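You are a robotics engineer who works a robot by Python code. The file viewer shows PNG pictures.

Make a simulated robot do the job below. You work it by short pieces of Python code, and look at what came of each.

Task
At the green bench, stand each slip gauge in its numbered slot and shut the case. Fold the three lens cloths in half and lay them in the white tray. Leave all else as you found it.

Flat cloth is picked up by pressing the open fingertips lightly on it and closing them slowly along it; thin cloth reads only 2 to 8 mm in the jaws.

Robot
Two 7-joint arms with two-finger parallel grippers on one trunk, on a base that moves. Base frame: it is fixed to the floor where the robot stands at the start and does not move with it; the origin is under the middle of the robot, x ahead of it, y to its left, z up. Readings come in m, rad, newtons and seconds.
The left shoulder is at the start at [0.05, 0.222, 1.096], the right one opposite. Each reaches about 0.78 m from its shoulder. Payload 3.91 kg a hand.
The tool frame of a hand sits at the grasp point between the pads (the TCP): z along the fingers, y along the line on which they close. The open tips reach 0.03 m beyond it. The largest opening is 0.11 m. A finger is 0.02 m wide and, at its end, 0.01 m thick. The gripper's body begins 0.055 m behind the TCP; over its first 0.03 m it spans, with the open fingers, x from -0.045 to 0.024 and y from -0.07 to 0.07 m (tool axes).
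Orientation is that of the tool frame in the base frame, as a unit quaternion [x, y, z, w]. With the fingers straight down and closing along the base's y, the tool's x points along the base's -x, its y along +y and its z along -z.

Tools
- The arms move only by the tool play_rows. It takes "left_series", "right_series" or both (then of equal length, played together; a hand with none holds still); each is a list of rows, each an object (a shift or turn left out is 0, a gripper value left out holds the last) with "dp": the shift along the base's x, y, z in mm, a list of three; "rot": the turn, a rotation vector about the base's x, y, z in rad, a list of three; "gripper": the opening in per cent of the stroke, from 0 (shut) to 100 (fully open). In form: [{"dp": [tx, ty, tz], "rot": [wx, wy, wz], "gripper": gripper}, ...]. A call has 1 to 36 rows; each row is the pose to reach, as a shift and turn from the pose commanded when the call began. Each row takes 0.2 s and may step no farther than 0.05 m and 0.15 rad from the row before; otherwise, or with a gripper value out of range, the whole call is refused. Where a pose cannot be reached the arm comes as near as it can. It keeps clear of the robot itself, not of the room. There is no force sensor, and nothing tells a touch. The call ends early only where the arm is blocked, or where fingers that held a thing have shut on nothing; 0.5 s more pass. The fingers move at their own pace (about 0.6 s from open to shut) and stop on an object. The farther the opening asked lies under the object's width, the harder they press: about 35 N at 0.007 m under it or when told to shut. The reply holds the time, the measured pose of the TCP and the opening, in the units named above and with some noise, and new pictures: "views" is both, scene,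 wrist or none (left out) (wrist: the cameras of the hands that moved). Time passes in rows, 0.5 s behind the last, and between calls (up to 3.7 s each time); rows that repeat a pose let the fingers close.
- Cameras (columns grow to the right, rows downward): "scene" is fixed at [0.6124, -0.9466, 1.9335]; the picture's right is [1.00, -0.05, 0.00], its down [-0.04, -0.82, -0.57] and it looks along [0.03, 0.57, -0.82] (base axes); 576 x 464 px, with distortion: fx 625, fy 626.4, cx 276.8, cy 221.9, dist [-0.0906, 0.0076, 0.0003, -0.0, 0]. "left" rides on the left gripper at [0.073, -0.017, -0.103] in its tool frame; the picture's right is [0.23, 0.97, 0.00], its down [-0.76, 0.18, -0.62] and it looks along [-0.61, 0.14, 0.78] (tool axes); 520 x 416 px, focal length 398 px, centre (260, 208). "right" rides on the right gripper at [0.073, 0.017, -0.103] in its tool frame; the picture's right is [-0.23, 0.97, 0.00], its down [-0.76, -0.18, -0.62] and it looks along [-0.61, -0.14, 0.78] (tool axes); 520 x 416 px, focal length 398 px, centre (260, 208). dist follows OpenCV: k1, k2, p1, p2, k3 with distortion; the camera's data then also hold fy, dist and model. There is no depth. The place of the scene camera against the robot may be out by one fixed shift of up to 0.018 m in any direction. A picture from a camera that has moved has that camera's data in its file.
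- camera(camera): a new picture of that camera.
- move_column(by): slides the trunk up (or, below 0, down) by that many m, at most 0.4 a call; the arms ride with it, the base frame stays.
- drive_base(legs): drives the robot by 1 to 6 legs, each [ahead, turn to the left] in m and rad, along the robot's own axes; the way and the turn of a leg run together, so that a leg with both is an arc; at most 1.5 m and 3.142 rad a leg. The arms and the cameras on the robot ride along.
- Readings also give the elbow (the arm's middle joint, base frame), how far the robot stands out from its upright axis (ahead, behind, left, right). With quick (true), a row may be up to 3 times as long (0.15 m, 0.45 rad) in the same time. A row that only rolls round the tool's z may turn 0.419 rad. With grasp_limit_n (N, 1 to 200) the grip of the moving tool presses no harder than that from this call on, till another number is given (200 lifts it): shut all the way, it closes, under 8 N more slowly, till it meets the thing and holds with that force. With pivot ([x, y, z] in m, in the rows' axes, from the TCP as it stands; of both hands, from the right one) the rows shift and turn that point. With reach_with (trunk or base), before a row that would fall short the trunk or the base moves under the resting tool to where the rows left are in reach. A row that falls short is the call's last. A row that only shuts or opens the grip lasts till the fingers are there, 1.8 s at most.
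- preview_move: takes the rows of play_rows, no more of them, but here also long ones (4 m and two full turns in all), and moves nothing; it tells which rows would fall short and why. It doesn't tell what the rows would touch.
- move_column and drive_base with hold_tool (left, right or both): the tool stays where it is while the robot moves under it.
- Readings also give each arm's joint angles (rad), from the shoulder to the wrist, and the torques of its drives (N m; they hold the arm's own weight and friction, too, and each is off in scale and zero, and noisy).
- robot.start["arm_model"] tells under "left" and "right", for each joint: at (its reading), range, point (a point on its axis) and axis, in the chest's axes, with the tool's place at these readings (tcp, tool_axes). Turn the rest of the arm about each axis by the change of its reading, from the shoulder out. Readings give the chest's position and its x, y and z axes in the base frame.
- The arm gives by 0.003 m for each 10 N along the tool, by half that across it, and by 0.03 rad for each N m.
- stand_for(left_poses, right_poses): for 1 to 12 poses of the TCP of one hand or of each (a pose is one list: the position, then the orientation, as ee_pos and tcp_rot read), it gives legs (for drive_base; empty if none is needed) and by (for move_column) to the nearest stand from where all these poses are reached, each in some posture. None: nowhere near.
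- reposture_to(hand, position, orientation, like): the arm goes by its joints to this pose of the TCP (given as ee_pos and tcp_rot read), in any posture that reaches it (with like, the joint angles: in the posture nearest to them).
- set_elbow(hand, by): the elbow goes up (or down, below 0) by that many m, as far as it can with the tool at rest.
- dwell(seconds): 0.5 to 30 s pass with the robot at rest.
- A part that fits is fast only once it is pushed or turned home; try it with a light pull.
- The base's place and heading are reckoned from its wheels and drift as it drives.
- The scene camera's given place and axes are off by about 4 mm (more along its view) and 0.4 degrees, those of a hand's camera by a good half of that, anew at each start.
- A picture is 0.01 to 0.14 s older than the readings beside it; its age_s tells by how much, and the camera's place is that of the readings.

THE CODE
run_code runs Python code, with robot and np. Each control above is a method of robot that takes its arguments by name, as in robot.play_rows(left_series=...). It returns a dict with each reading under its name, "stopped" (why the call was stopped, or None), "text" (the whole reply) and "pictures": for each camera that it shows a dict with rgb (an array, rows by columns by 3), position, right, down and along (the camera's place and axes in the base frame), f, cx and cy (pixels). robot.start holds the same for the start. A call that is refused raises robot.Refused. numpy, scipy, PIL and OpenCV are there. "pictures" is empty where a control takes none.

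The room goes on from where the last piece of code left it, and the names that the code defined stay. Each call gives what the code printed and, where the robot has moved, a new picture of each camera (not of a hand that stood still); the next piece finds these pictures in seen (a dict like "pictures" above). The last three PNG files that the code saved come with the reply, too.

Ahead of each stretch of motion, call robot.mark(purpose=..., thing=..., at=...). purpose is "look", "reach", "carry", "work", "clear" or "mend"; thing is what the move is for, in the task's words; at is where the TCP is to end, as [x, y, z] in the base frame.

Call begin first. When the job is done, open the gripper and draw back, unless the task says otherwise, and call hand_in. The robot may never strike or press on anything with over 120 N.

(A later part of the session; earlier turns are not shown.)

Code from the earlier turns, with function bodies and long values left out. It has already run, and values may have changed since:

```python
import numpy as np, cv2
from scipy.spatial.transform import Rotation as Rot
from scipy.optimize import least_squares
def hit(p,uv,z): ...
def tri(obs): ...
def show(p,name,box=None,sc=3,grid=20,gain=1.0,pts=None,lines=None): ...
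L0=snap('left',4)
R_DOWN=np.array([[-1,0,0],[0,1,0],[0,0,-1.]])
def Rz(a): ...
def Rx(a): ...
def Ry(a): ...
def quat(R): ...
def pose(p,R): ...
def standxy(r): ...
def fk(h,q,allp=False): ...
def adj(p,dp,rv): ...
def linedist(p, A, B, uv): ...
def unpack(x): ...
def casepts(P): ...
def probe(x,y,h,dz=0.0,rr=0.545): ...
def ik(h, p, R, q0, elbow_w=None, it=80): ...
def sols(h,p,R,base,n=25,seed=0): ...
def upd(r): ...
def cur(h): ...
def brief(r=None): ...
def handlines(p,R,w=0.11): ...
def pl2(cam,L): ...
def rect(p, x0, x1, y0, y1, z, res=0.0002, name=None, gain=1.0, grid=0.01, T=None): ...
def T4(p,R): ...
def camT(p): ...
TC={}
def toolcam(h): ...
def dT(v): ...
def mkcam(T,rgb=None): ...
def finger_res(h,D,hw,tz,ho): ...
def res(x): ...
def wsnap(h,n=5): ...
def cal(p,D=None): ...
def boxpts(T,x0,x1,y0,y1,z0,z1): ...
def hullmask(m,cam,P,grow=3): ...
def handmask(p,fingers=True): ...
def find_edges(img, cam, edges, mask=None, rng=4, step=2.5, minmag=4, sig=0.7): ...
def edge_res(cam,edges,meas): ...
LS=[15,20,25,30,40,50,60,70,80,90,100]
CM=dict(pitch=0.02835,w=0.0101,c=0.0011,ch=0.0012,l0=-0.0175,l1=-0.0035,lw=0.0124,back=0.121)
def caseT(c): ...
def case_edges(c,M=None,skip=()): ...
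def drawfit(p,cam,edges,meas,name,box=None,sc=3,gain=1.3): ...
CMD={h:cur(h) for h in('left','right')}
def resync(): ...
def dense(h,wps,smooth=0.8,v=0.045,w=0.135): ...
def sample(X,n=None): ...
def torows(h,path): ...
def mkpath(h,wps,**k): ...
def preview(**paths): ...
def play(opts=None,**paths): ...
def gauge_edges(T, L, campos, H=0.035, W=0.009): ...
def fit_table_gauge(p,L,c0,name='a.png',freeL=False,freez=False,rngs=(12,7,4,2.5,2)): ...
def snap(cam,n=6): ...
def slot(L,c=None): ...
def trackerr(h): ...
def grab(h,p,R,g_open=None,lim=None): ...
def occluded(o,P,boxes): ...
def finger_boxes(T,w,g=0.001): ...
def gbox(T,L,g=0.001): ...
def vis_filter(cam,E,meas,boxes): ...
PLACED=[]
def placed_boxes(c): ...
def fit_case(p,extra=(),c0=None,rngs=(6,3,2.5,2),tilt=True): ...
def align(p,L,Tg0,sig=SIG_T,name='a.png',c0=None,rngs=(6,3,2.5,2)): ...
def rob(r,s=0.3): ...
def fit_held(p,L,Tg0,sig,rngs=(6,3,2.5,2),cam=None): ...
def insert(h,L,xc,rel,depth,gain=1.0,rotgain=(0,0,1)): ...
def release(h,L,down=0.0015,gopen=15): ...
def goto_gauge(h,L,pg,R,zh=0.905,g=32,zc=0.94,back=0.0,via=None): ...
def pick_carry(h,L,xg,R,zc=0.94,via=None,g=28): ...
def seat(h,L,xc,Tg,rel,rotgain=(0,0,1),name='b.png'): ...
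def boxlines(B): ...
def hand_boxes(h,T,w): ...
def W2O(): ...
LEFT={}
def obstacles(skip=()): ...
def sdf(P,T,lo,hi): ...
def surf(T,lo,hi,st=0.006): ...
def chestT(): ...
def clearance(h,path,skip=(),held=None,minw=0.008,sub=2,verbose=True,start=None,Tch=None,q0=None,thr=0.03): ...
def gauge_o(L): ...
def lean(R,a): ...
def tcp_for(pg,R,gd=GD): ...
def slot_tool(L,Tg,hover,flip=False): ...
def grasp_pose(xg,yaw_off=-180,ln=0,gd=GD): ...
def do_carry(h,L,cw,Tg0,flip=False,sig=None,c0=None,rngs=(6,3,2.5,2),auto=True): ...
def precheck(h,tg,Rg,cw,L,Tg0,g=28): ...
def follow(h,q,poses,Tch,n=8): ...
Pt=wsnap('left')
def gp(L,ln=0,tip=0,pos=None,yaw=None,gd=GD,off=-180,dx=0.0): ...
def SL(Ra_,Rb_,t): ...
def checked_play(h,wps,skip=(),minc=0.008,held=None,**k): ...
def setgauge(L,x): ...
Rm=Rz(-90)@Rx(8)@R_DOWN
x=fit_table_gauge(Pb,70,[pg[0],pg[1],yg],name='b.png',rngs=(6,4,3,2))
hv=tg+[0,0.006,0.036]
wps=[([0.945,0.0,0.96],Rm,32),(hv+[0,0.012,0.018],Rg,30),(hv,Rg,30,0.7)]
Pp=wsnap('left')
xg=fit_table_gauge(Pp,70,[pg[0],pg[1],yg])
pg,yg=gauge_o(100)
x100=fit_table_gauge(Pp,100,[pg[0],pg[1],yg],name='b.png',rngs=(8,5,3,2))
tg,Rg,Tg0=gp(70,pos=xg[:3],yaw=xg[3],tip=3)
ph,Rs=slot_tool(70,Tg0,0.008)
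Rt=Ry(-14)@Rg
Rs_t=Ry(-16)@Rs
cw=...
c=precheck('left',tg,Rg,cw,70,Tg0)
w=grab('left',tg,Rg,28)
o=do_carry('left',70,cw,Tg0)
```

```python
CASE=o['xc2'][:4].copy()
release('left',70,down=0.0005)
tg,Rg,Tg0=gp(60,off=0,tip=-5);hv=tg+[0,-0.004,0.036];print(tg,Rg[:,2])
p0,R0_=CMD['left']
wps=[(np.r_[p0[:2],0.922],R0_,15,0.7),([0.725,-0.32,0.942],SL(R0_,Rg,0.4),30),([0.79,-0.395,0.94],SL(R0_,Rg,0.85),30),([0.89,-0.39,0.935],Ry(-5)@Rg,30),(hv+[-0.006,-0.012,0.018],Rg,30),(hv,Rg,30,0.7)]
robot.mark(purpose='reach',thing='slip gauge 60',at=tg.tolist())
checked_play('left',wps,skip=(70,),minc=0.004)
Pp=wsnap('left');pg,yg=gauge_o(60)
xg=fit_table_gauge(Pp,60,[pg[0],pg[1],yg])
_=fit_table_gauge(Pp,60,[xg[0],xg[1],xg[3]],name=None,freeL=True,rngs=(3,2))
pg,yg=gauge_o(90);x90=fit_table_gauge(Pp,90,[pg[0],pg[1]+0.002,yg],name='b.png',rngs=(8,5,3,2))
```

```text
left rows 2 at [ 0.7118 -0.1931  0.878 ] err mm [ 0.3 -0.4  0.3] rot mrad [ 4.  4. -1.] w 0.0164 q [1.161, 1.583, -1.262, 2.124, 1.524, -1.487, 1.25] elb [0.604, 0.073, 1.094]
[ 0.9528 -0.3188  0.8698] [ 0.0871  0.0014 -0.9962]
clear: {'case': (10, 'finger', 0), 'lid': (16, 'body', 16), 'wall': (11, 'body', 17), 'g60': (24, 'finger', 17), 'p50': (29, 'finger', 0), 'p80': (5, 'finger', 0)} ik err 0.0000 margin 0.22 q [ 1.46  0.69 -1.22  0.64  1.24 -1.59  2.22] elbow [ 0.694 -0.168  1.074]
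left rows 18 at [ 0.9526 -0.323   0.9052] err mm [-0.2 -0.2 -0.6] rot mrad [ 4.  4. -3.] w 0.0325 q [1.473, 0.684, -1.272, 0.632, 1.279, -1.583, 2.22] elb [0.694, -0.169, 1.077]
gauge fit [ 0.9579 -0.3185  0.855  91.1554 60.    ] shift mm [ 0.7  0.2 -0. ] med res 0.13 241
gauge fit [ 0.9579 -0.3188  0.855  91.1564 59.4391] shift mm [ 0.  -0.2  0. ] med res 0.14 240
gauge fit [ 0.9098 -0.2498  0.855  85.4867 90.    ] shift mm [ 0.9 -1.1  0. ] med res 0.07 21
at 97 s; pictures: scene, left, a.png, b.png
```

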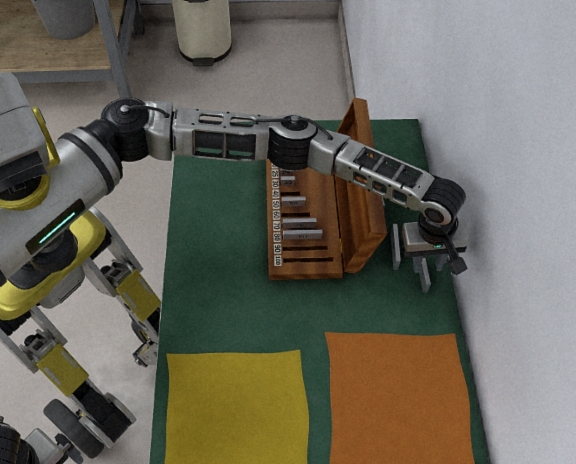

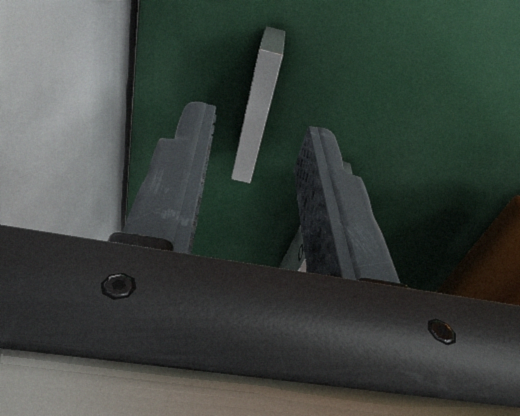

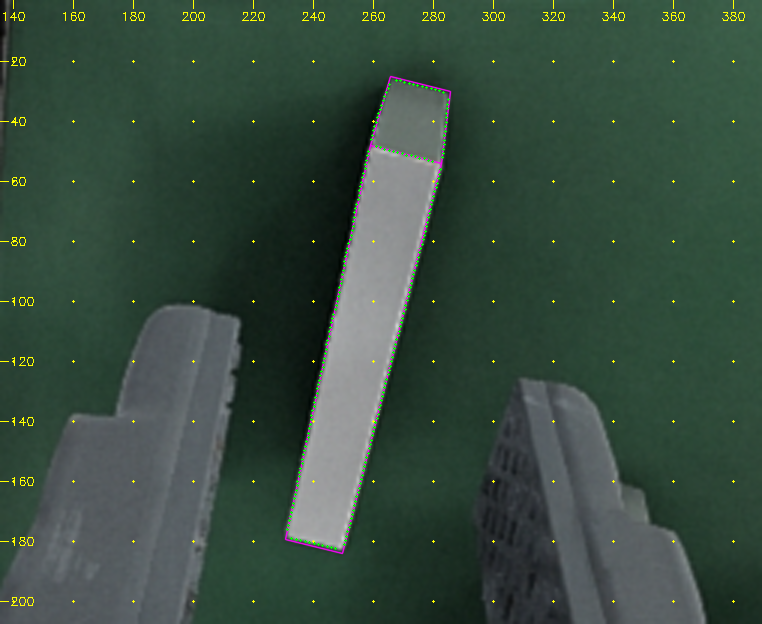

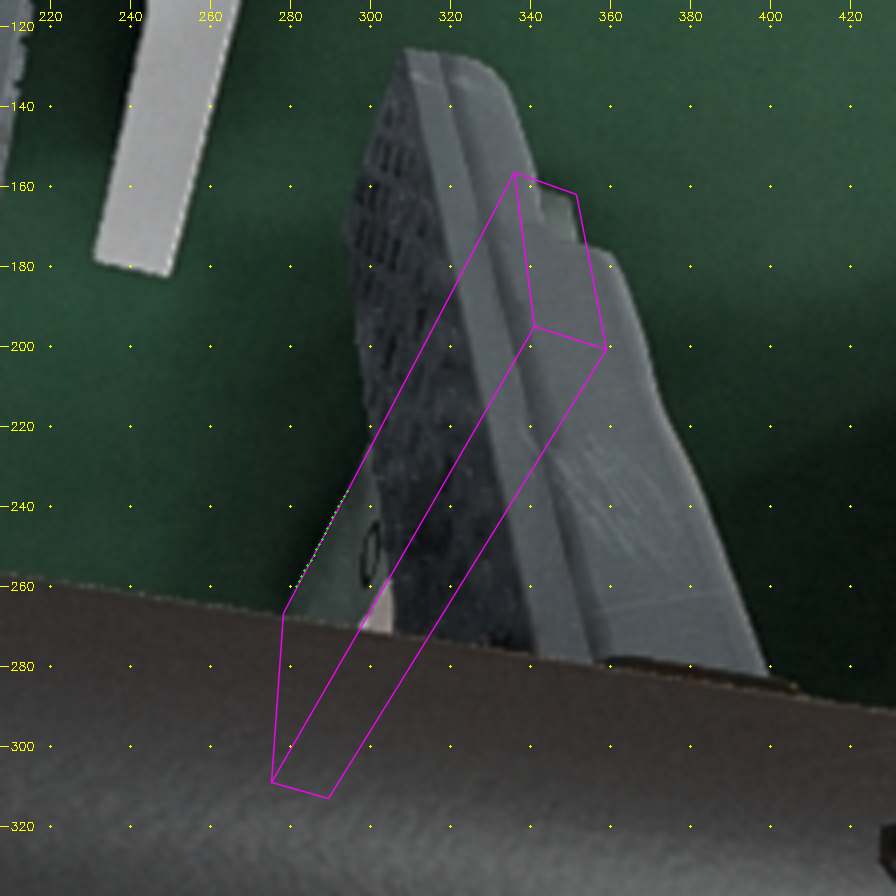

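```python
setgauge(90,[x90[0],x90[1]+0.0008,0,86.0])
tg,Rg,Tg0=gp(60,pos=xg[:3],yaw=xg[3],off=0,tip=-5);tg=tg+Rz(xg[3])[:,0]*0.0005
ph,Rs=slot_tool(60,Tg0,0.008)
cw=[(tg+[-0.003,-0.004,0.05],Rg,0,0.7),([0.90,-0.39,0.935],Ry(-5)@Rg,0),([0.79,-0.40,0.94],SL(Rg,Rs,0.15),0),([0.72,-0.32,0.945],SL(Rg,Rs,0.6),0),(ph+[0,-0.008,0.04],Rs,0),(ph,Rs,0,0.6)]
c=precheck('left',tg,Rg,cw,60,Tg0);assert c>0.005
w=grab('left',tg,Rg,28); assert 0.005<w<0.0105
Pg=wsnap('left')
o=do_carry('left',60,cw,Tg0)
```

```text
clear: {'lid': (26, 'body', 0), 'bench': (18, 'finger', 0), 'wall': (10, 'body', 0), 'g90': (18, 'finger', 0)} ik err 0.0000 margin 0.44 q [ 1.4   0.69 -1.27  0.64  1.29 -1.51  2.22] elbow [ 0.693 -0.164  1.06 ]
clear: {'case': (8, 'held', 18), 'lid': (15, 'body', 2), 'bench': (4, 'held', 0), 'wall': (10, 'body', 0), 'g90': (28, 'finger', 0), 'p50': (13, 'finger', 18), 'p80': (30, 'held', 15), 'p70': (13, 'finger', 18)} ik err 0.0000 margin 0.24 q [ 1.24  1.7  -1.28  2.16  1.58 -1.52  1.17] elbow [0.58  0.093 1.106]
left rows 4 at [ 0.9532 -0.3185  0.8698] err mm [-0.4 -0.5 -0. ] rot mrad [6. 4. 3.] w 0.0084 q [1.403, 0.686, -1.258, 0.623, 1.274, -1.52, 2.22] elb [0.693, -0.167, 1.06]
  (picture changed while standing: [0, 5, 0, 15192] )
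left rows 19 at [ 0.7076 -0.165   0.9003] err mm [ 0.   0.  -0.4] rot mrad [ 0.  2. -0.] w 0.0084 q [1.199, 1.696, -1.244, 2.161, 1.587, -1.51, 1.169] elb [0.58, 0.093, 1.108]
  (picture changed while standing: [46, 0, 0, 0] )
case fit [ 0.6775 -0.1368  0.8426 -0.6271  0.003   0.    ] shift [ 0.1 -0.1 -0.1] med 0.12 544
held fit mm [-0.09  0.13 -0.02] deg [-0.01  0.06 -0.11] med 0.09 223
gauge bottom in slot frame mm [-0.16  0.23  7.68] rot deg [ 0.16  0.14 -0.18]
left rows 4 at [ 0.7081 -0.1653  0.8775] err mm [ 0.4 -0.  -0.3] rot mrad [ 0.  2. -4.] w 0.0084 q [1.155, 1.689, -1.286, 2.154, 1.541, -1.438, 1.173] elb [0.582, 0.092, 1.106]
dtorque [ 0.3  1.3 -0.3  0.5  0.   0.  -0.1]
case fit [ 0.6774 -0.1367  0.8426 -0.6474  0.0027  0.0001] shift [-0.1  0.1  0. ] med 0.11 562
bottom (as held before) mm [  0.5  -0.1 -15.2]
at 104 s; pictures: scene, left, a.png, b.png
```

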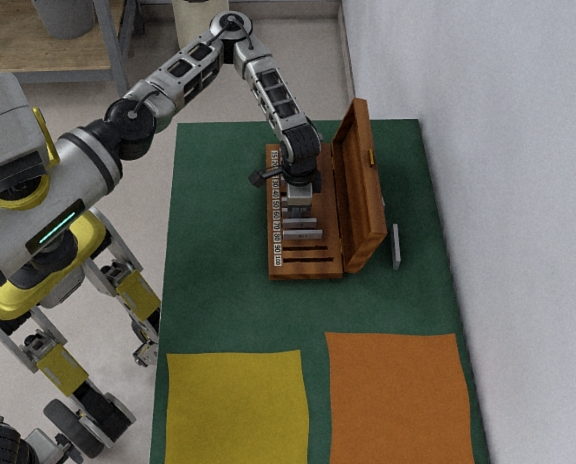

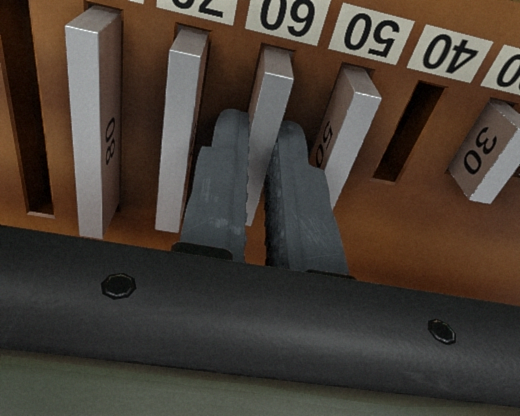

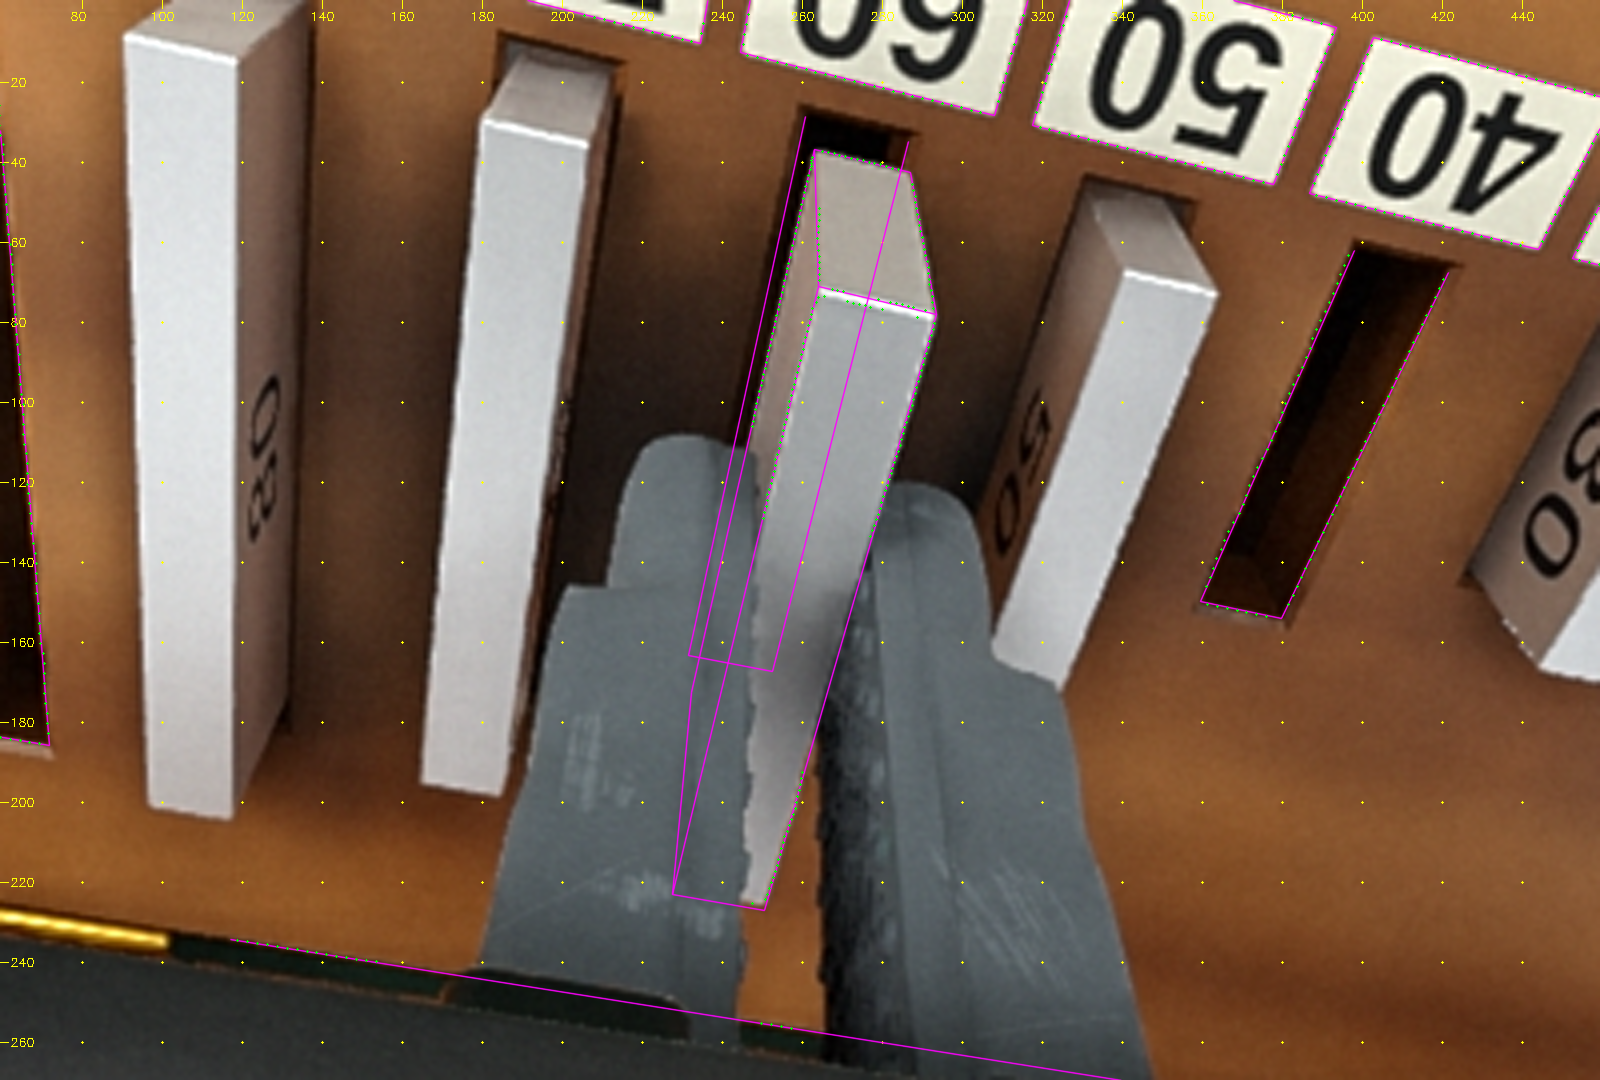

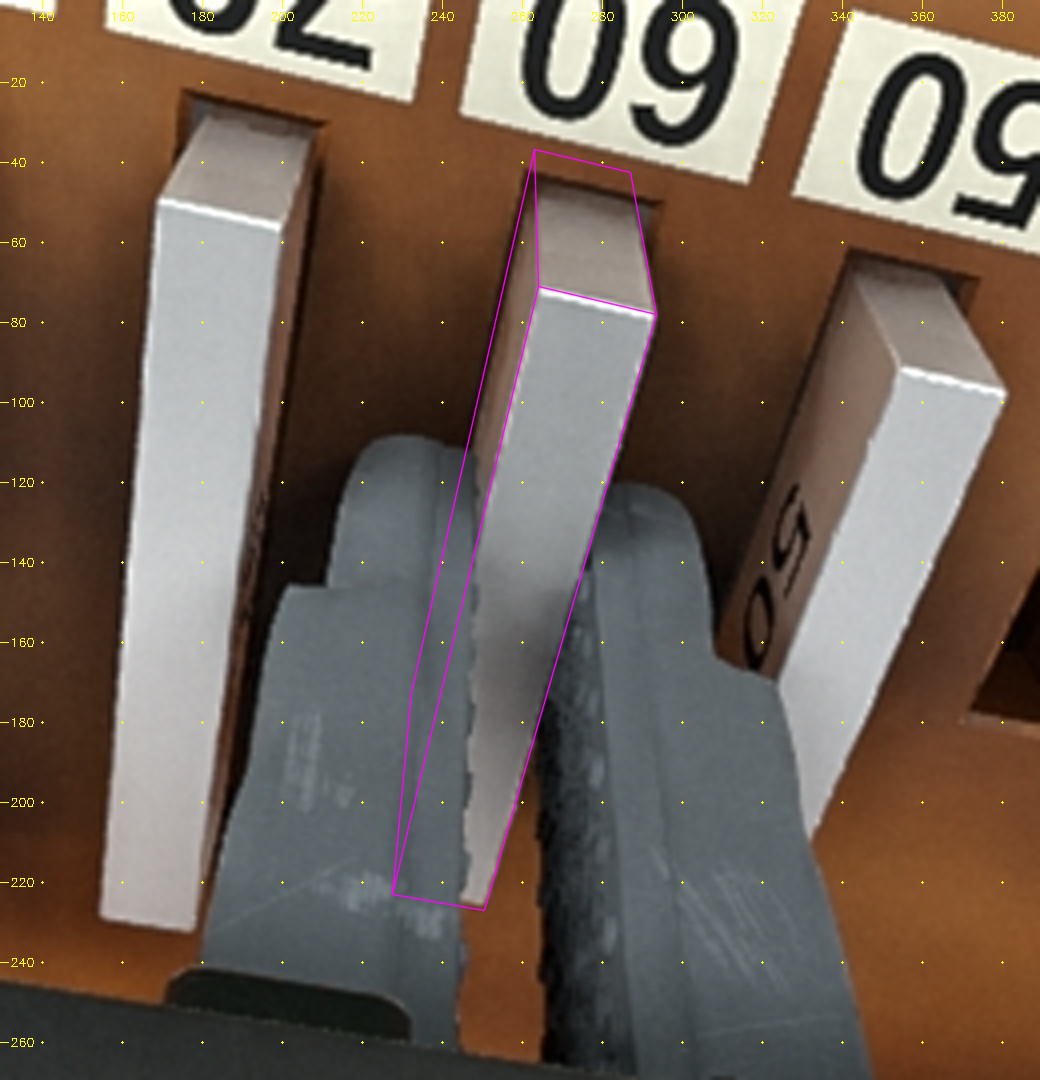

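```python
CASE=o['xc2'][:4].copy()
def static(L,p,R,g,q0):
    r_=follow('left',np.array(q0),[(p,R)],chestT())[0]
    b,q=clearance('left',[(p,R,g)],skip=(L,),sub=1,verbose=False,start=(p,R,g),q0=r_[0])
    return {k:(round(float(v[0])*1000),v[1]) for k,v in b.items() if v[0]<0.03 and k!='bench'},round(r_[1],4),q.round(2)
qf=[1.4,0.69,-1.27,0.64,1.29,-1.51,2.22];qd=[1.2,1.22,-1.11,0.87,1.38,-1.53,-1.23]
for tip in(6,8,10,12):
    p,R,_=gp(90,off=0,tip=tip);print(90,tip,static(90,p,R,30,qf))
pg,yg=gauge_o(100)
for tip in(16,18,20,22):
  for yw in(yg,95,90):
    p,R,_=gp(100,pos=pg,yaw=yw,tip=-tip);print(100,tip,round(yw),static(100,p,R,38,qd))
pg,yg=gauge_o(40)
for ln in(-20,-25,-30):
  for tip in(0,5,10):
    p,R,_=gp(40,pos=pg,yaw=yg,tip=-tip,ln=ln,dx=-0.008,gd=0.013);print(40,ln,tip,static(40,p,R,32,qd))
L0['hand']='left';L0['Ttool']=camT(L0)@np.linalg.inv(TC['left']);c0=cal(L0)
show(L0,'a.png',(210,120,400,210),7,10,gain=1.0)
print(hit(c0,[(232,145),(300,159),(385,177)],0))
```

```text
90 6 ({'lid': (7, 'body'), 'latch': (22, 'fore'), 'g60': (28, 'finger')}, np.float64(0.0), array([ 1.34,  0.91, -1.23,  0.85,  1.42, -1.68,  2.13]))
90 8 ({'lid': (12, 'body'), 'latch': (23, 'fore'), 'wall': (23, 'wrist'), 'g60': (27, 'finger')}, np.float64(0.0), array([ 1.35,  0.87, -1.23,  0.77,  1.42, -1.71,  2.09]))
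90 10 ({'lid': (17, 'body'), 'latch': (24, 'fore'), 'wall': (14, 'wrist'), 'g60': (27, 'finger')}, np.float64(0.0), array([ 1.37,  0.83, -1.24,  0.67,  1.42, -1.74,  2.04]))
90 12 ({'lid': (22, 'body'), 'latch': (28, 'fore'), 'wall': (6, 'wrist'), 'g60': (27, 'finger')}, np.float64(0.0), array([ 1.39,  0.77, -1.24,  0.55,  1.41, -1.76,  1.98]))
100 16 100 ({'lid': (5, 'body'), 'latch': (20, 'body'), 'wall': (16, 'wrist')}, np.float64(0.0), array([ 1.22,  1.15, -1.11,  0.77,  1.5 , -1.82, -1.09]))
100 16 95 ({'lid': (6, 'body'), 'latch': (19, 'body'), 'wall': (15, 'wrist')}, np.float64(0.0), array([ 1.23,  1.14, -1.11,  0.77,  1.48, -1.82, -1.16]))
100 16 90 ({'lid': (8, 'body'), 'latch': (18, 'body'), 'wall': (15, 'wrist')}, np.float64(0.0), array([ 1.24,  1.13, -1.13,  0.77,  1.46, -1.83, -1.24]))
100 18 100 ({'lid': (8, 'body'), 'latch': (23, 'fore'), 'wall': (8, 'wrist')}, np.float64(0.0), array([ 1.25,  1.1 , -1.11,  0.68,  1.48, -1.85, -1.13]))
100 18 95 ({'lid': (10, 'body'), 'latch': (20, 'fore'), 'wall': (7, 'wrist')}, np.float64(0.0), array([ 1.26,  1.09, -1.12,  0.67,  1.46, -1.86, -1.21]))
100 18 90 ({'lid': (12, 'body'), 'latch': (17, 'fore'), 'wall': (7, 'wrist')}, np.float64(0.0), array([ 1.26,  1.08, -1.13,  0.67,  1.44, -1.86, -1.28]))
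100 20 100 ({'lid': (12, 'body'), 'latch': (20, 'fore'), 'wall': (0, 'wrist')}, np.float64(0.0), array([ 1.28,  1.05, -1.12,  0.56,  1.46, -1.88, -1.19]))
100 20 95 ({'lid': (14, 'body'), 'latch': (17, 'fore'), 'wall': (0, 'wrist')}, np.float64(0.0), array([ 1.29,  1.04, -1.13,  0.55,  1.43, -1.88, -1.27]))
100 20 90 ({'lid': (16, 'body'), 'latch': (14, 'fore'), 'wall': (-1, 'wrist')}, np.float64(0.0), array([ 1.3 ,  1.02, -1.15,  0.56,  1.41, -1.89, -1.34]))
100 22 100 ({'lid': (16, 'body'), 'latch': (15, 'fore'), 'wall': (-7, 'wrist')}, np.float64(0.0), array([ 1.33,  0.97, -1.14,  0.4 ,  1.42, -1.9 , -1.28]))
100 22 95 ({'lid': (18, 'body'), 'latch': (12, 'fore'), 'wall': (-8, 'wrist')}, np.float64(0.0), array([ 1.33,  0.96, -1.15,  0.39,  1.4 , -1.91, -1.35]))
100 22 90 ({'lid': (19, 'body'), 'latch': (10, 'fore'), 'wall': (-9, 'wrist')}, np.float64(0.0), array([ 1.34,  0.95, -1.17,  0.4 ,  1.38, -1.91, -1.43]))
40 -20 0 ({'lid': (-8, 'body')}, np.float64(0.0), array([ 0.9 ,  1.61, -1.14,  0.94,  2.08, -1.45, -1.75]))
40 -20 5 ({'lid': (-8, 'body')}, np.float64(0.0), array([ 0.96,  1.5 , -1.08,  0.78,  1.95, -1.61, -1.75]))
40 -20 10 ({'lid': (-9, 'body')}, np.float64(0.0), array([ 1.07,  1.36, -1.04,  0.56,  1.78, -1.76, -1.8 ]))
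40 -25 0 ({'lid': (-7, 'side')}, np.float64(0.0), array([ 0.87,  1.58, -1.13,  0.84,  2.18, -1.49, -1.83]))
40 -25 5 ({'lid': (-3, 'body')}, np.float64(0.0), array([ 0.94,  1.46, -1.05,  0.67,  2.01, -1.65, -1.82]))
40 -25 10 ({'lid': (-3, 'body')}, np.float64(0.0), array([ 1.12,  1.3 , -1.03,  0.38,  1.78, -1.82, -1.89]))
40 -30 0 ({'lid': (-3, 'side')}, np.float64(0.0), array([ 0.84,  1.54, -1.1 ,  0.73,  2.26, -1.54, -1.9 ]))
40 -30 5 ({'lid': (2, 'finger')}, np.float64(0.0), array([ 0.95,  1.41, -1.02,  0.53,  2.04, -1.72, -1.9 ]))
40 -30 10 ({'lid': (3, 'body')}, np.float64(0.0036), array([ 1.21,  1.21, -1.02,  0.15,  1.72, -1.88, -2.02]))
[[1.024  0.1719 0.    ]
 [1.0251 0.3843 0.    ]
 [1.0283 0.6665 0.    ]]
at 104 s; pictures: a.png
```

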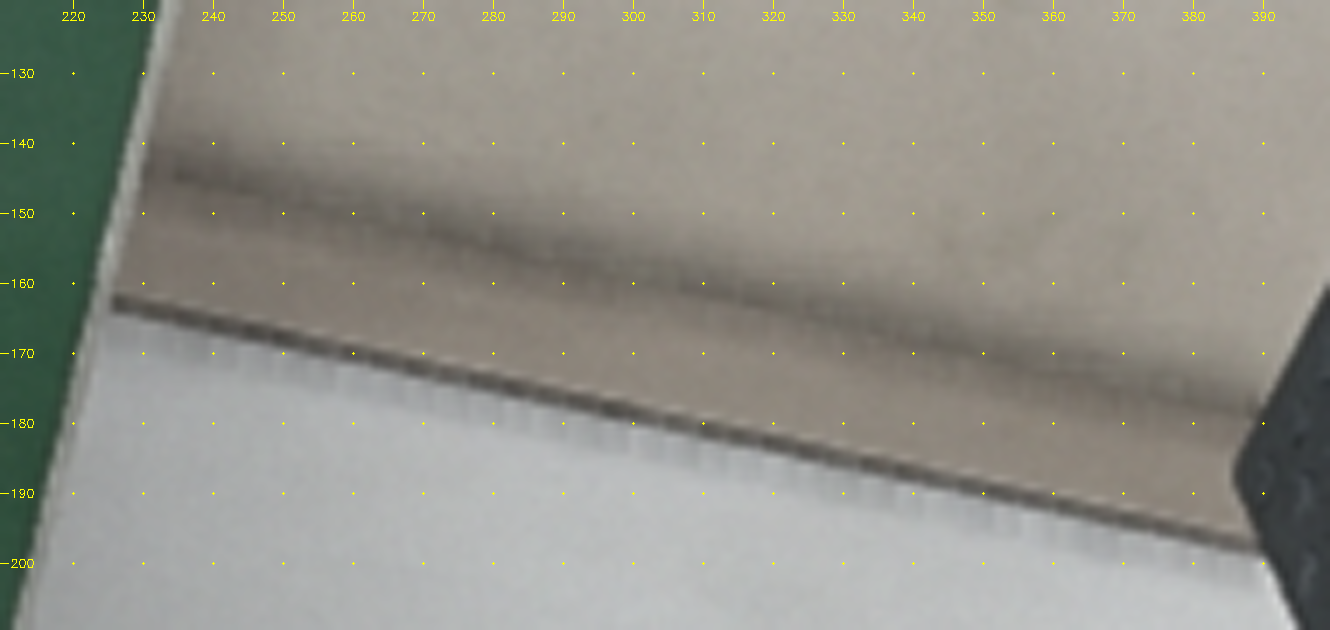

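```python
WALLGAP=0.006
release('left',60,down=0.0003)
tg,Rg,Tg0=gp(90,off=0,tip=9);hv=tg-Rg[:,2]*0.036+[0,-0.012,0];print(tg,Rg[:,2])
p0,R0_=CMD['left'];Rv=Rz(87)@R_DOWN
wps=[(np.r_[p0[:2],0.922],R0_,15,0.7),([0.725,-0.32,0.942],SL(R0_,Rv,0.4),32),([0.79,-0.395,0.94],SL(R0_,Rv,0.85),32),([0.895,-0.39,0.93],Rv,32),([0.932,-0.335,0.918],SL(Rv,Rg,0.5),32),(hv+[0.003,-0.012,0.006],Rg,32),(hv,Rg,32,0.7)]
robot.mark(purpose='reach',thing='slip gauge 90',at=tg.tolist())
checked_play('left',wps,skip=(60,),minc=0.004)
Pp=wsnap('left');pg,yg=gauge_o(90)
xg=fit_table_gauge(Pp,90,[pg[0],pg[1],yg])
_=fit_table_gauge(Pp,90,[xg[0],xg[1],xg[3]],name=None,freeL=True,rngs=(3,2))
```

```text
left rows 2 at [ 0.7082 -0.1651  0.8776] err mm [0.5 0.2 0.1] rot mrad [ 0. -0. -4.] w 0.0164 q [1.155, 1.689, -1.286, 2.154, 1.541, -1.436, 1.173] elb [0.582, 0.092, 1.107]
[ 0.9177 -0.2495  0.8694] [-0.1561  0.0109 -0.9877]
clear: {'case': (9, 'finger', 0), 'lid': (14, 'body', 15), 'wall': (17, 'wrist', 17), 'g90': (23, 'finger', 18), 'p50': (5, 'finger', 0), 'p80': (29, 'finger', 0), 'p70': (5, 'finger', 0)} ik err 0.0000 margin 0.20 q [ 1.44  0.79 -1.21  0.64  1.37 -1.8   2.04] elbow [ 0.695 -0.136  1.074]
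left rows 19 at [ 0.9235 -0.2622  0.905 ] err mm [ 0.2 -0.3  0.1] rot mrad [-4. -3.  3.] w 0.0353 q [1.443, 0.792, -1.216, 0.637, 1.379, -1.792, 2.042] elb [0.695, -0.136, 1.074]
gauge fit [ 0.9096 -0.2487  0.855  85.8313 90.    ] shift mm [-0.3  0.2 -0. ] med res 0.11 456
gauge fit [ 0.9096 -0.2492  0.855  85.7933 89.002 ] shift mm [-0.  -0.4 -0. ] med res 0.1 460
at 109 s; pictures: scene, left, a.png
```

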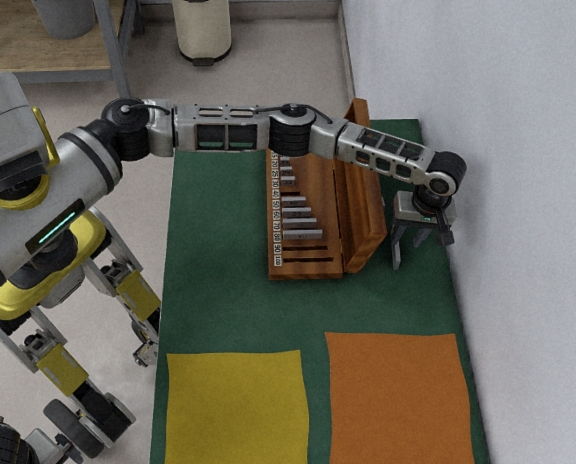

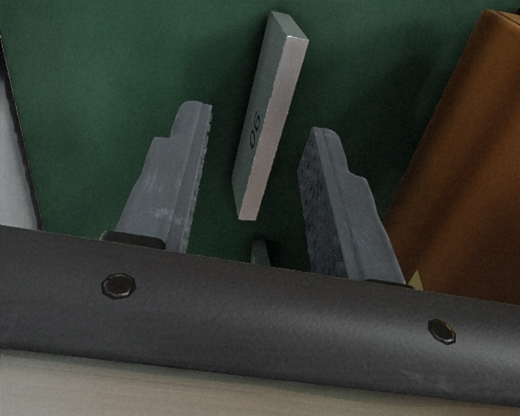

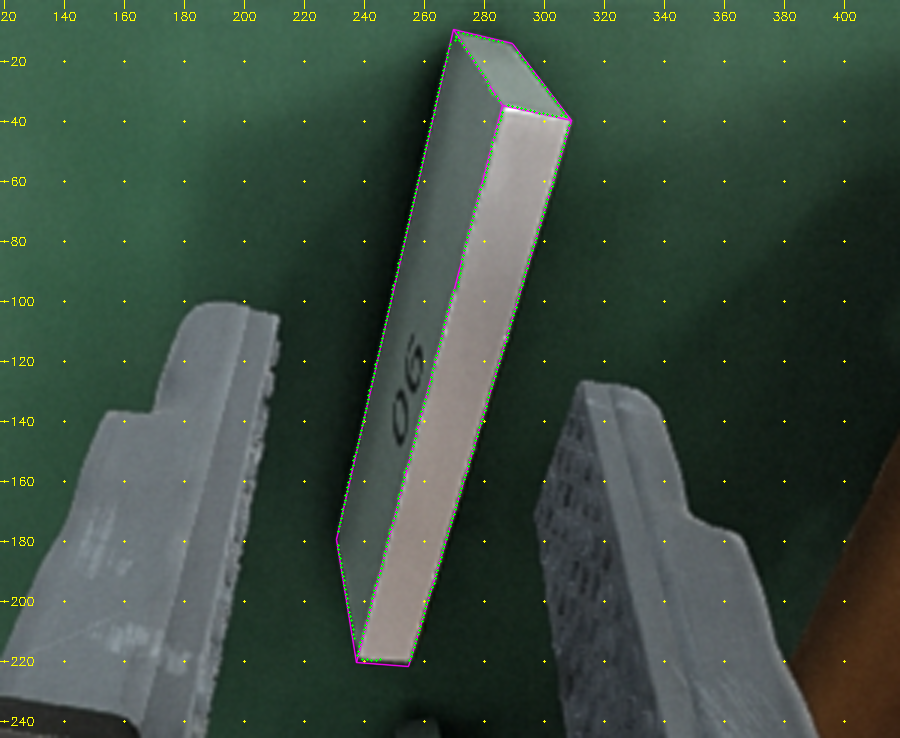

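```python
P90=Pp
tg,Rg,Tg0=gp(90,pos=xg[:3],yaw=xg[3],off=0,tip=9);tg=tg+[0,0,0.0007]
ph,Rs=slot_tool(90,Tg0,0.008)
cw=[(tg-Rg[:,2]*0.04+[0.002,-0.005,0],Rg,0,0.7),([0.934,-0.335,0.918],SL(Rv,Rg,0.5),0),([0.895,-0.395,0.93],Rv,0),([0.79,-0.405,0.94],SL(Rv,Rs,0.15),0),([0.725,-0.335,0.942],SL(Rv,Rs,0.65),0),(ph+[0,-0.008,0.04],Rs,0),(ph,Rs,0,0.6)]
c=precheck('left',tg,Rg,cw,90,Tg0,32);assert c>0.005
w=grab('left',tg,Rg,32); assert 0.005<w<0.0105
Pg=wsnap('left');_=fit_held(Pg,90,Tg0,[.002,.0007,.001,.003,.005,.004])
o=do_carry('left',90,cw,Tg0,sig=[.002,.0007,.0005,.003,.005,.004])
```

```text
clear: {'lid': (14, 'body', 0), 'latch': (23, 'fore', 0), 'bench': (16, 'finger', 0), 'wall': (20, 'wrist', 0)} ik err 0.0000 margin 0.23 q [ 1.35  0.85 -1.21  0.73  1.4  -1.73  2.06] elbow [ 0.692 -0.116  1.057]
clear: {'case': (8, 'held', 19), 'lid': (14, 'body', 0), 'latch': (26, 'fore', 0), 'bench': (5, 'held', 0), 'wall': (18, 'wrist', 1), 'p80': (13, 'finger', 19)} ik err 0.0000 margin 0.20 q [ 1.21  1.37 -1.19  2.04  1.52 -1.63  1.35] elbow [0.642 0.028 1.075]
left rows 4 at [ 0.9169 -0.2491  0.87  ] err mm [-0.3 -0.1 -0.1] rot mrad [-2.  0. -5.] w 0.0084 q [1.372, 0.86, -1.265, 0.731, 1.445, -1.714, 2.061] elb [0.692, -0.114, 1.06]
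  (picture changed while standing: [2262, 0, 0, 0] )
held fit mm [ 0.11  0.15 -0.94] deg [ 0.2  -0.1   0.04] med 0.08 308
left rows 20 at [ 0.7215 -0.2492  0.9004] err mm [-0.2  0.  -0.2] rot mrad [-0. -2.  1.] w 0.0084 q [1.236, 1.375, -1.213, 2.039, 1.525, -1.625, 1.351] elb [0.642, 0.028, 1.076]
case fit [ 0.6774 -0.1374  0.844  -0.7396  0.0056 -0.0104] shift [ 0.  -0.7  1.4] med 0.08 214
held fit mm [ 0.05  0.08 -0.17] deg [-0.01 -0.1  -0.07] med 0.06 307
gauge bottom in slot frame mm [0.37 0.94 6.29] rot deg [ 0.31 -0.8   0.06]
left rows 5 at [ 0.7212 -0.2499  0.8785] err mm [-0.1  0.3 -0.6] rot mrad [-0. -2.  4.] w 0.0084 q [1.19, 1.372, -1.237, 2.035, 1.485, -1.567, 1.353] elb [0.642, 0.028, 1.071]
dtorque [-0.4  0.9 -0.5  0.6 -0.1  0.1  0.1]
case fit [ 0.6774 -0.1376  0.8448 -0.6844  0.0113  0.    ] shift [-0.1 -0.1  0.7] med 0.08 194
bottom (as held before) mm [  0.1   0.3 -16.4]
at 116 s; pictures: scene, left, a.png, b.png
```

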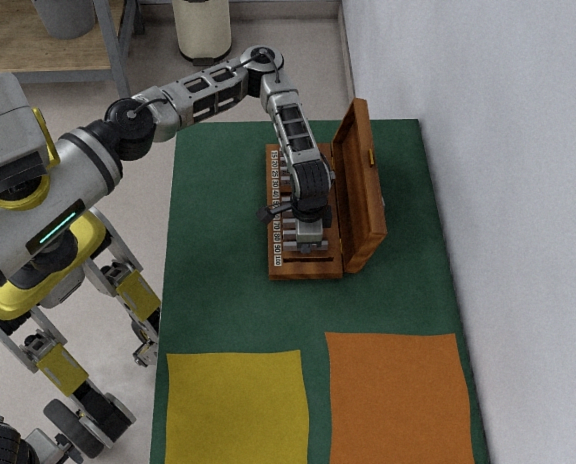

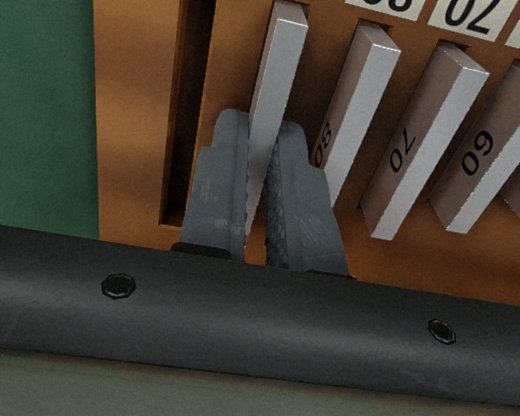

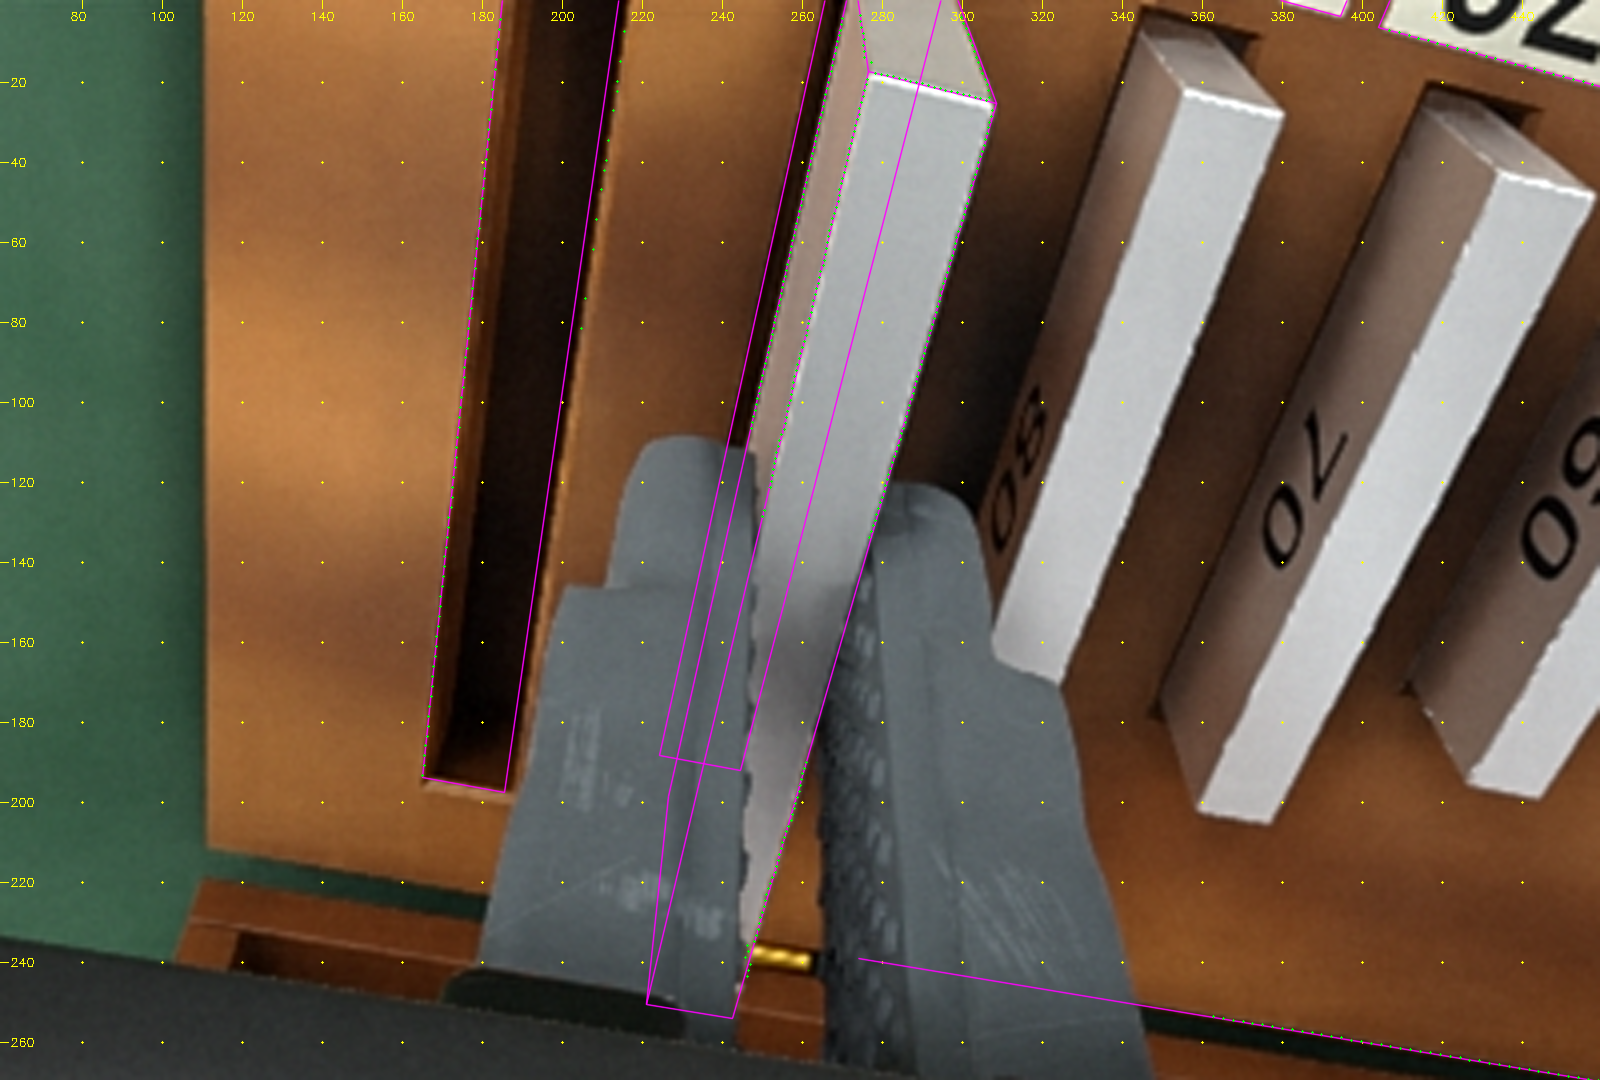

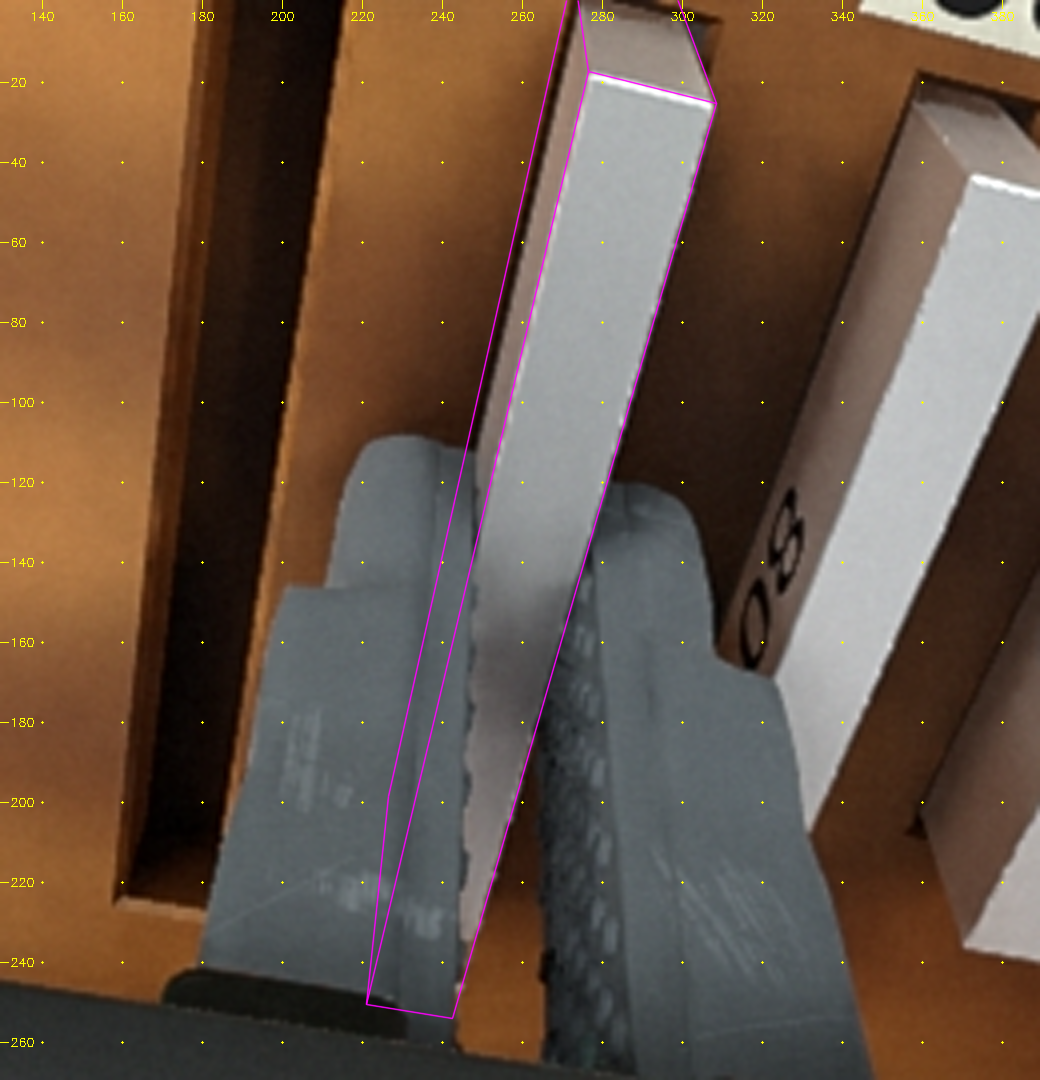

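```python
o90=o
def case_edges(c,M=None,skip=()):
    M=M or CM; T=caseT(c); R=T[:3,:3]; f=lambda x,y,z:R@np.array([x,y,z])+T[:3,3]; E=[]
    X,Y=R[:,0],R[:,1]; ch=M['ch']
    for k,L in enumerate(LS):
        y=(5-k)*M['pitch'];w=M['w']/2;x1=L/1000+M['c']
        if L not in skip and L not in M.get('noslot',()):
            E+=[(f(0,y+w,-ch),f(x1,y+w,-ch),Y,1),(f(0,y-w,-ch),f(x1,y-w,-ch),-Y,1),(f(x1,y-w,-ch),f(x1,y+w,-ch),X,1)]
        a=M['lw']
        E+=[(f(M['l1'],y-a,0),f(M['l1'],y+a,0),-X,1),(f(M['l0'],y-a,0),f(M['l0'],y+a,0),X,1),(f(M['l0'],y+a,0),f(M['l1'],y+a,0),-Y,1),(f(M['l0'],y-a,0),f(M['l1'],y-a,0),Y,1)]
    for a,b in((-.085,.085),(-.171,-.128)): E.append((f(M['back'],a,0),f(M['back'],b,0),-X,0.7))
    E.append((f(-.028,M['side'],0),f(M['back'],M['side'],0),None,0.7))
    return E
CM['side']=-0.172
cam=cal(Pt);sv=PLACED[:];PLACED[:]=[50,30,20,80]
xc,(cam,Ec),mc=fit_case(Pt,rngs=(2.5,2))
m=find_edges(Pt['rgb'],cam,Ec[-1:],handmask(Pt),6)[0][1];q=(hit(cam,m,xc[2])-xc[:3])@Rz(xc[3]);print('side',np.percentile(q[:,1],[10,50,90]));CM['side']=float(np.median(q[:,1]))
PLACED[:]=sv
def fit_case(p,extra=(),c0=None,rngs=(6,3,2.5,2),tilt=True):
    cam=cal(p);m=handmask(p);c0=np.array(CASE if c0 is None else c0);t0=np.array([0.0027,0.0001]);x=np.r_[c0,t0]
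    def mk(x):
        c=dict(cam);Rr=Rot.from_rotvec([x[4],x[5],0]).as_matrix();tp=p['Ttool'][:3,3]+p['Ttool'][:3,2]*0.05
        T=T4(tp,Rr)@T4(-tp,np.eye(3))@camT(cam);c.update(mkcam(T,p['rgb']));return c,case_edges(x[:4],skip=PLACED)
    for rng in rngs:
        c,E=mk(x);meas=vis_filter(c,E,find_edges(p['rgb'],c,E,m,rng),list(extra)+placed_boxes(x[:4]))
        f=least_squares(lambda x:np.r_[rob(edge_res(*mk(x),meas))*0.7,(x[4:]-t0)/0.0007,(x[2]-0.8426)/0.0002],x,x_scale=[1e-3,1e-3,1e-3,.5,.01,.01]);x=f.x
    print('case fit',x,'shift',((x[:3]-c0[:3])*1000).round(1),'med',np.median(np.abs(f.fun)).round(2),len(f.fun))
    return x,mk(x),meas
CM['noslot']=(100,90)
_=align(o90['Ph'],90,o90['Tg'],rngs=(3,2.5,2))
PLACED.append(90)
def quick(L,p,R,g):
    O=[x for x in obstacles((L,)) if x[0] in('lid','latch','wall','g100')];T=T4(p,R);best=(9,)
    parts=[(n,surf(Tb,a,b,0.008),0) for n,Tb,a,b in hand_boxes('left',T,g*.0011)]+[('wrist',np.array([p-R[:,2]*.19,p-R[:,2]*.135]),.048)]
    for on,To,a,b in O:
        for n,P,r in parts:
            d=sdf(P,To,a,b).min()-r
            if d<best[0]:best=(round(float(d),4),on,n)
    sh=(chestT()@[.05,.222,0,1])[:3]
    return best,round(float(np.linalg.norm(p-R[:,2]*.19-sh)),3)
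pg,yg=gauge_o(40);sv100=LEFT.pop(100)
for off,sg in((-180,-1),(0,1)):
  for ln in(15,20,25,30,35,40):
    rs=[]
    for yw in(81,90,100):
      for tip in(0,5,10,15,20):
        p,R,_=gp(40,pos=pg,yaw=yw,off=off,tip=sg*tip,ln=sg*ln,dx=sg*0.011,gd=0.013);b,d=quick(40,p,R,26+tip*0.6)
        if d<0.582: rs.append((b,d,yw,tip))
    print(off,ln,max(rs) if rs else None)
LEFT[100]=sv100;PLACED.remove(90)
```

```text
case fit [ 0.6776 -0.1368  0.8426 -0.6497  0.0024 -0.0001] shift [ 0.1 -0.1 -0. ] med 0.09 678
side [-0.1721 -0.172  -0.1719]
case fit [ 0.6775 -0.1366  0.8427 -0.67    0.0027  0.    ] shift [0.1 0.1 0.1] med 0.06 226
held fit mm [ 0.07  0.02 -0.15] deg [-0.02 -0.27 -0.04] med 0.06 307
gauge bottom in slot frame mm [0.38 0.05 7.48] rot deg [ 0.11 -0.48 -0.05]
-180 15 ((-0.0086, 'lid', 'body'), 0.579, 90, 15)
-180 20 ((-0.0057, 'lid', 'body'), 0.558, 81, 5)
-180 25 ((-0.0003, 'lid', 'body'), 0.568, 81, 5)
-180 30 ((0.0051, 'lid', 'finger'), 0.577, 81, 5)
-180 35 ((0.0035, 'lid', 'finger'), 0.572, 90, 5)
-180 40 ((0.0042, 'lid', 'finger'), 0.579, 90, 5)
0 15 ((-0.0086, 'lid', 'body'), 0.579, 90, 15)
0 20 ((-0.0054, 'lid', 'body'), 0.542, 81, 0)
0 25 ((0.0001, 'lid', 'body'), 0.552, 81, 0)
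0 30 ((0.0051, 'lid', 'finger'), 0.577, 81, 5)
0 35 ((0.0047, 'lid', 'finger'), 0.573, 81, 0)
0 40 ((0.0042, 'lid', 'finger'), 0.579, 90, 5)
at 116 s; pictures: a.png
```

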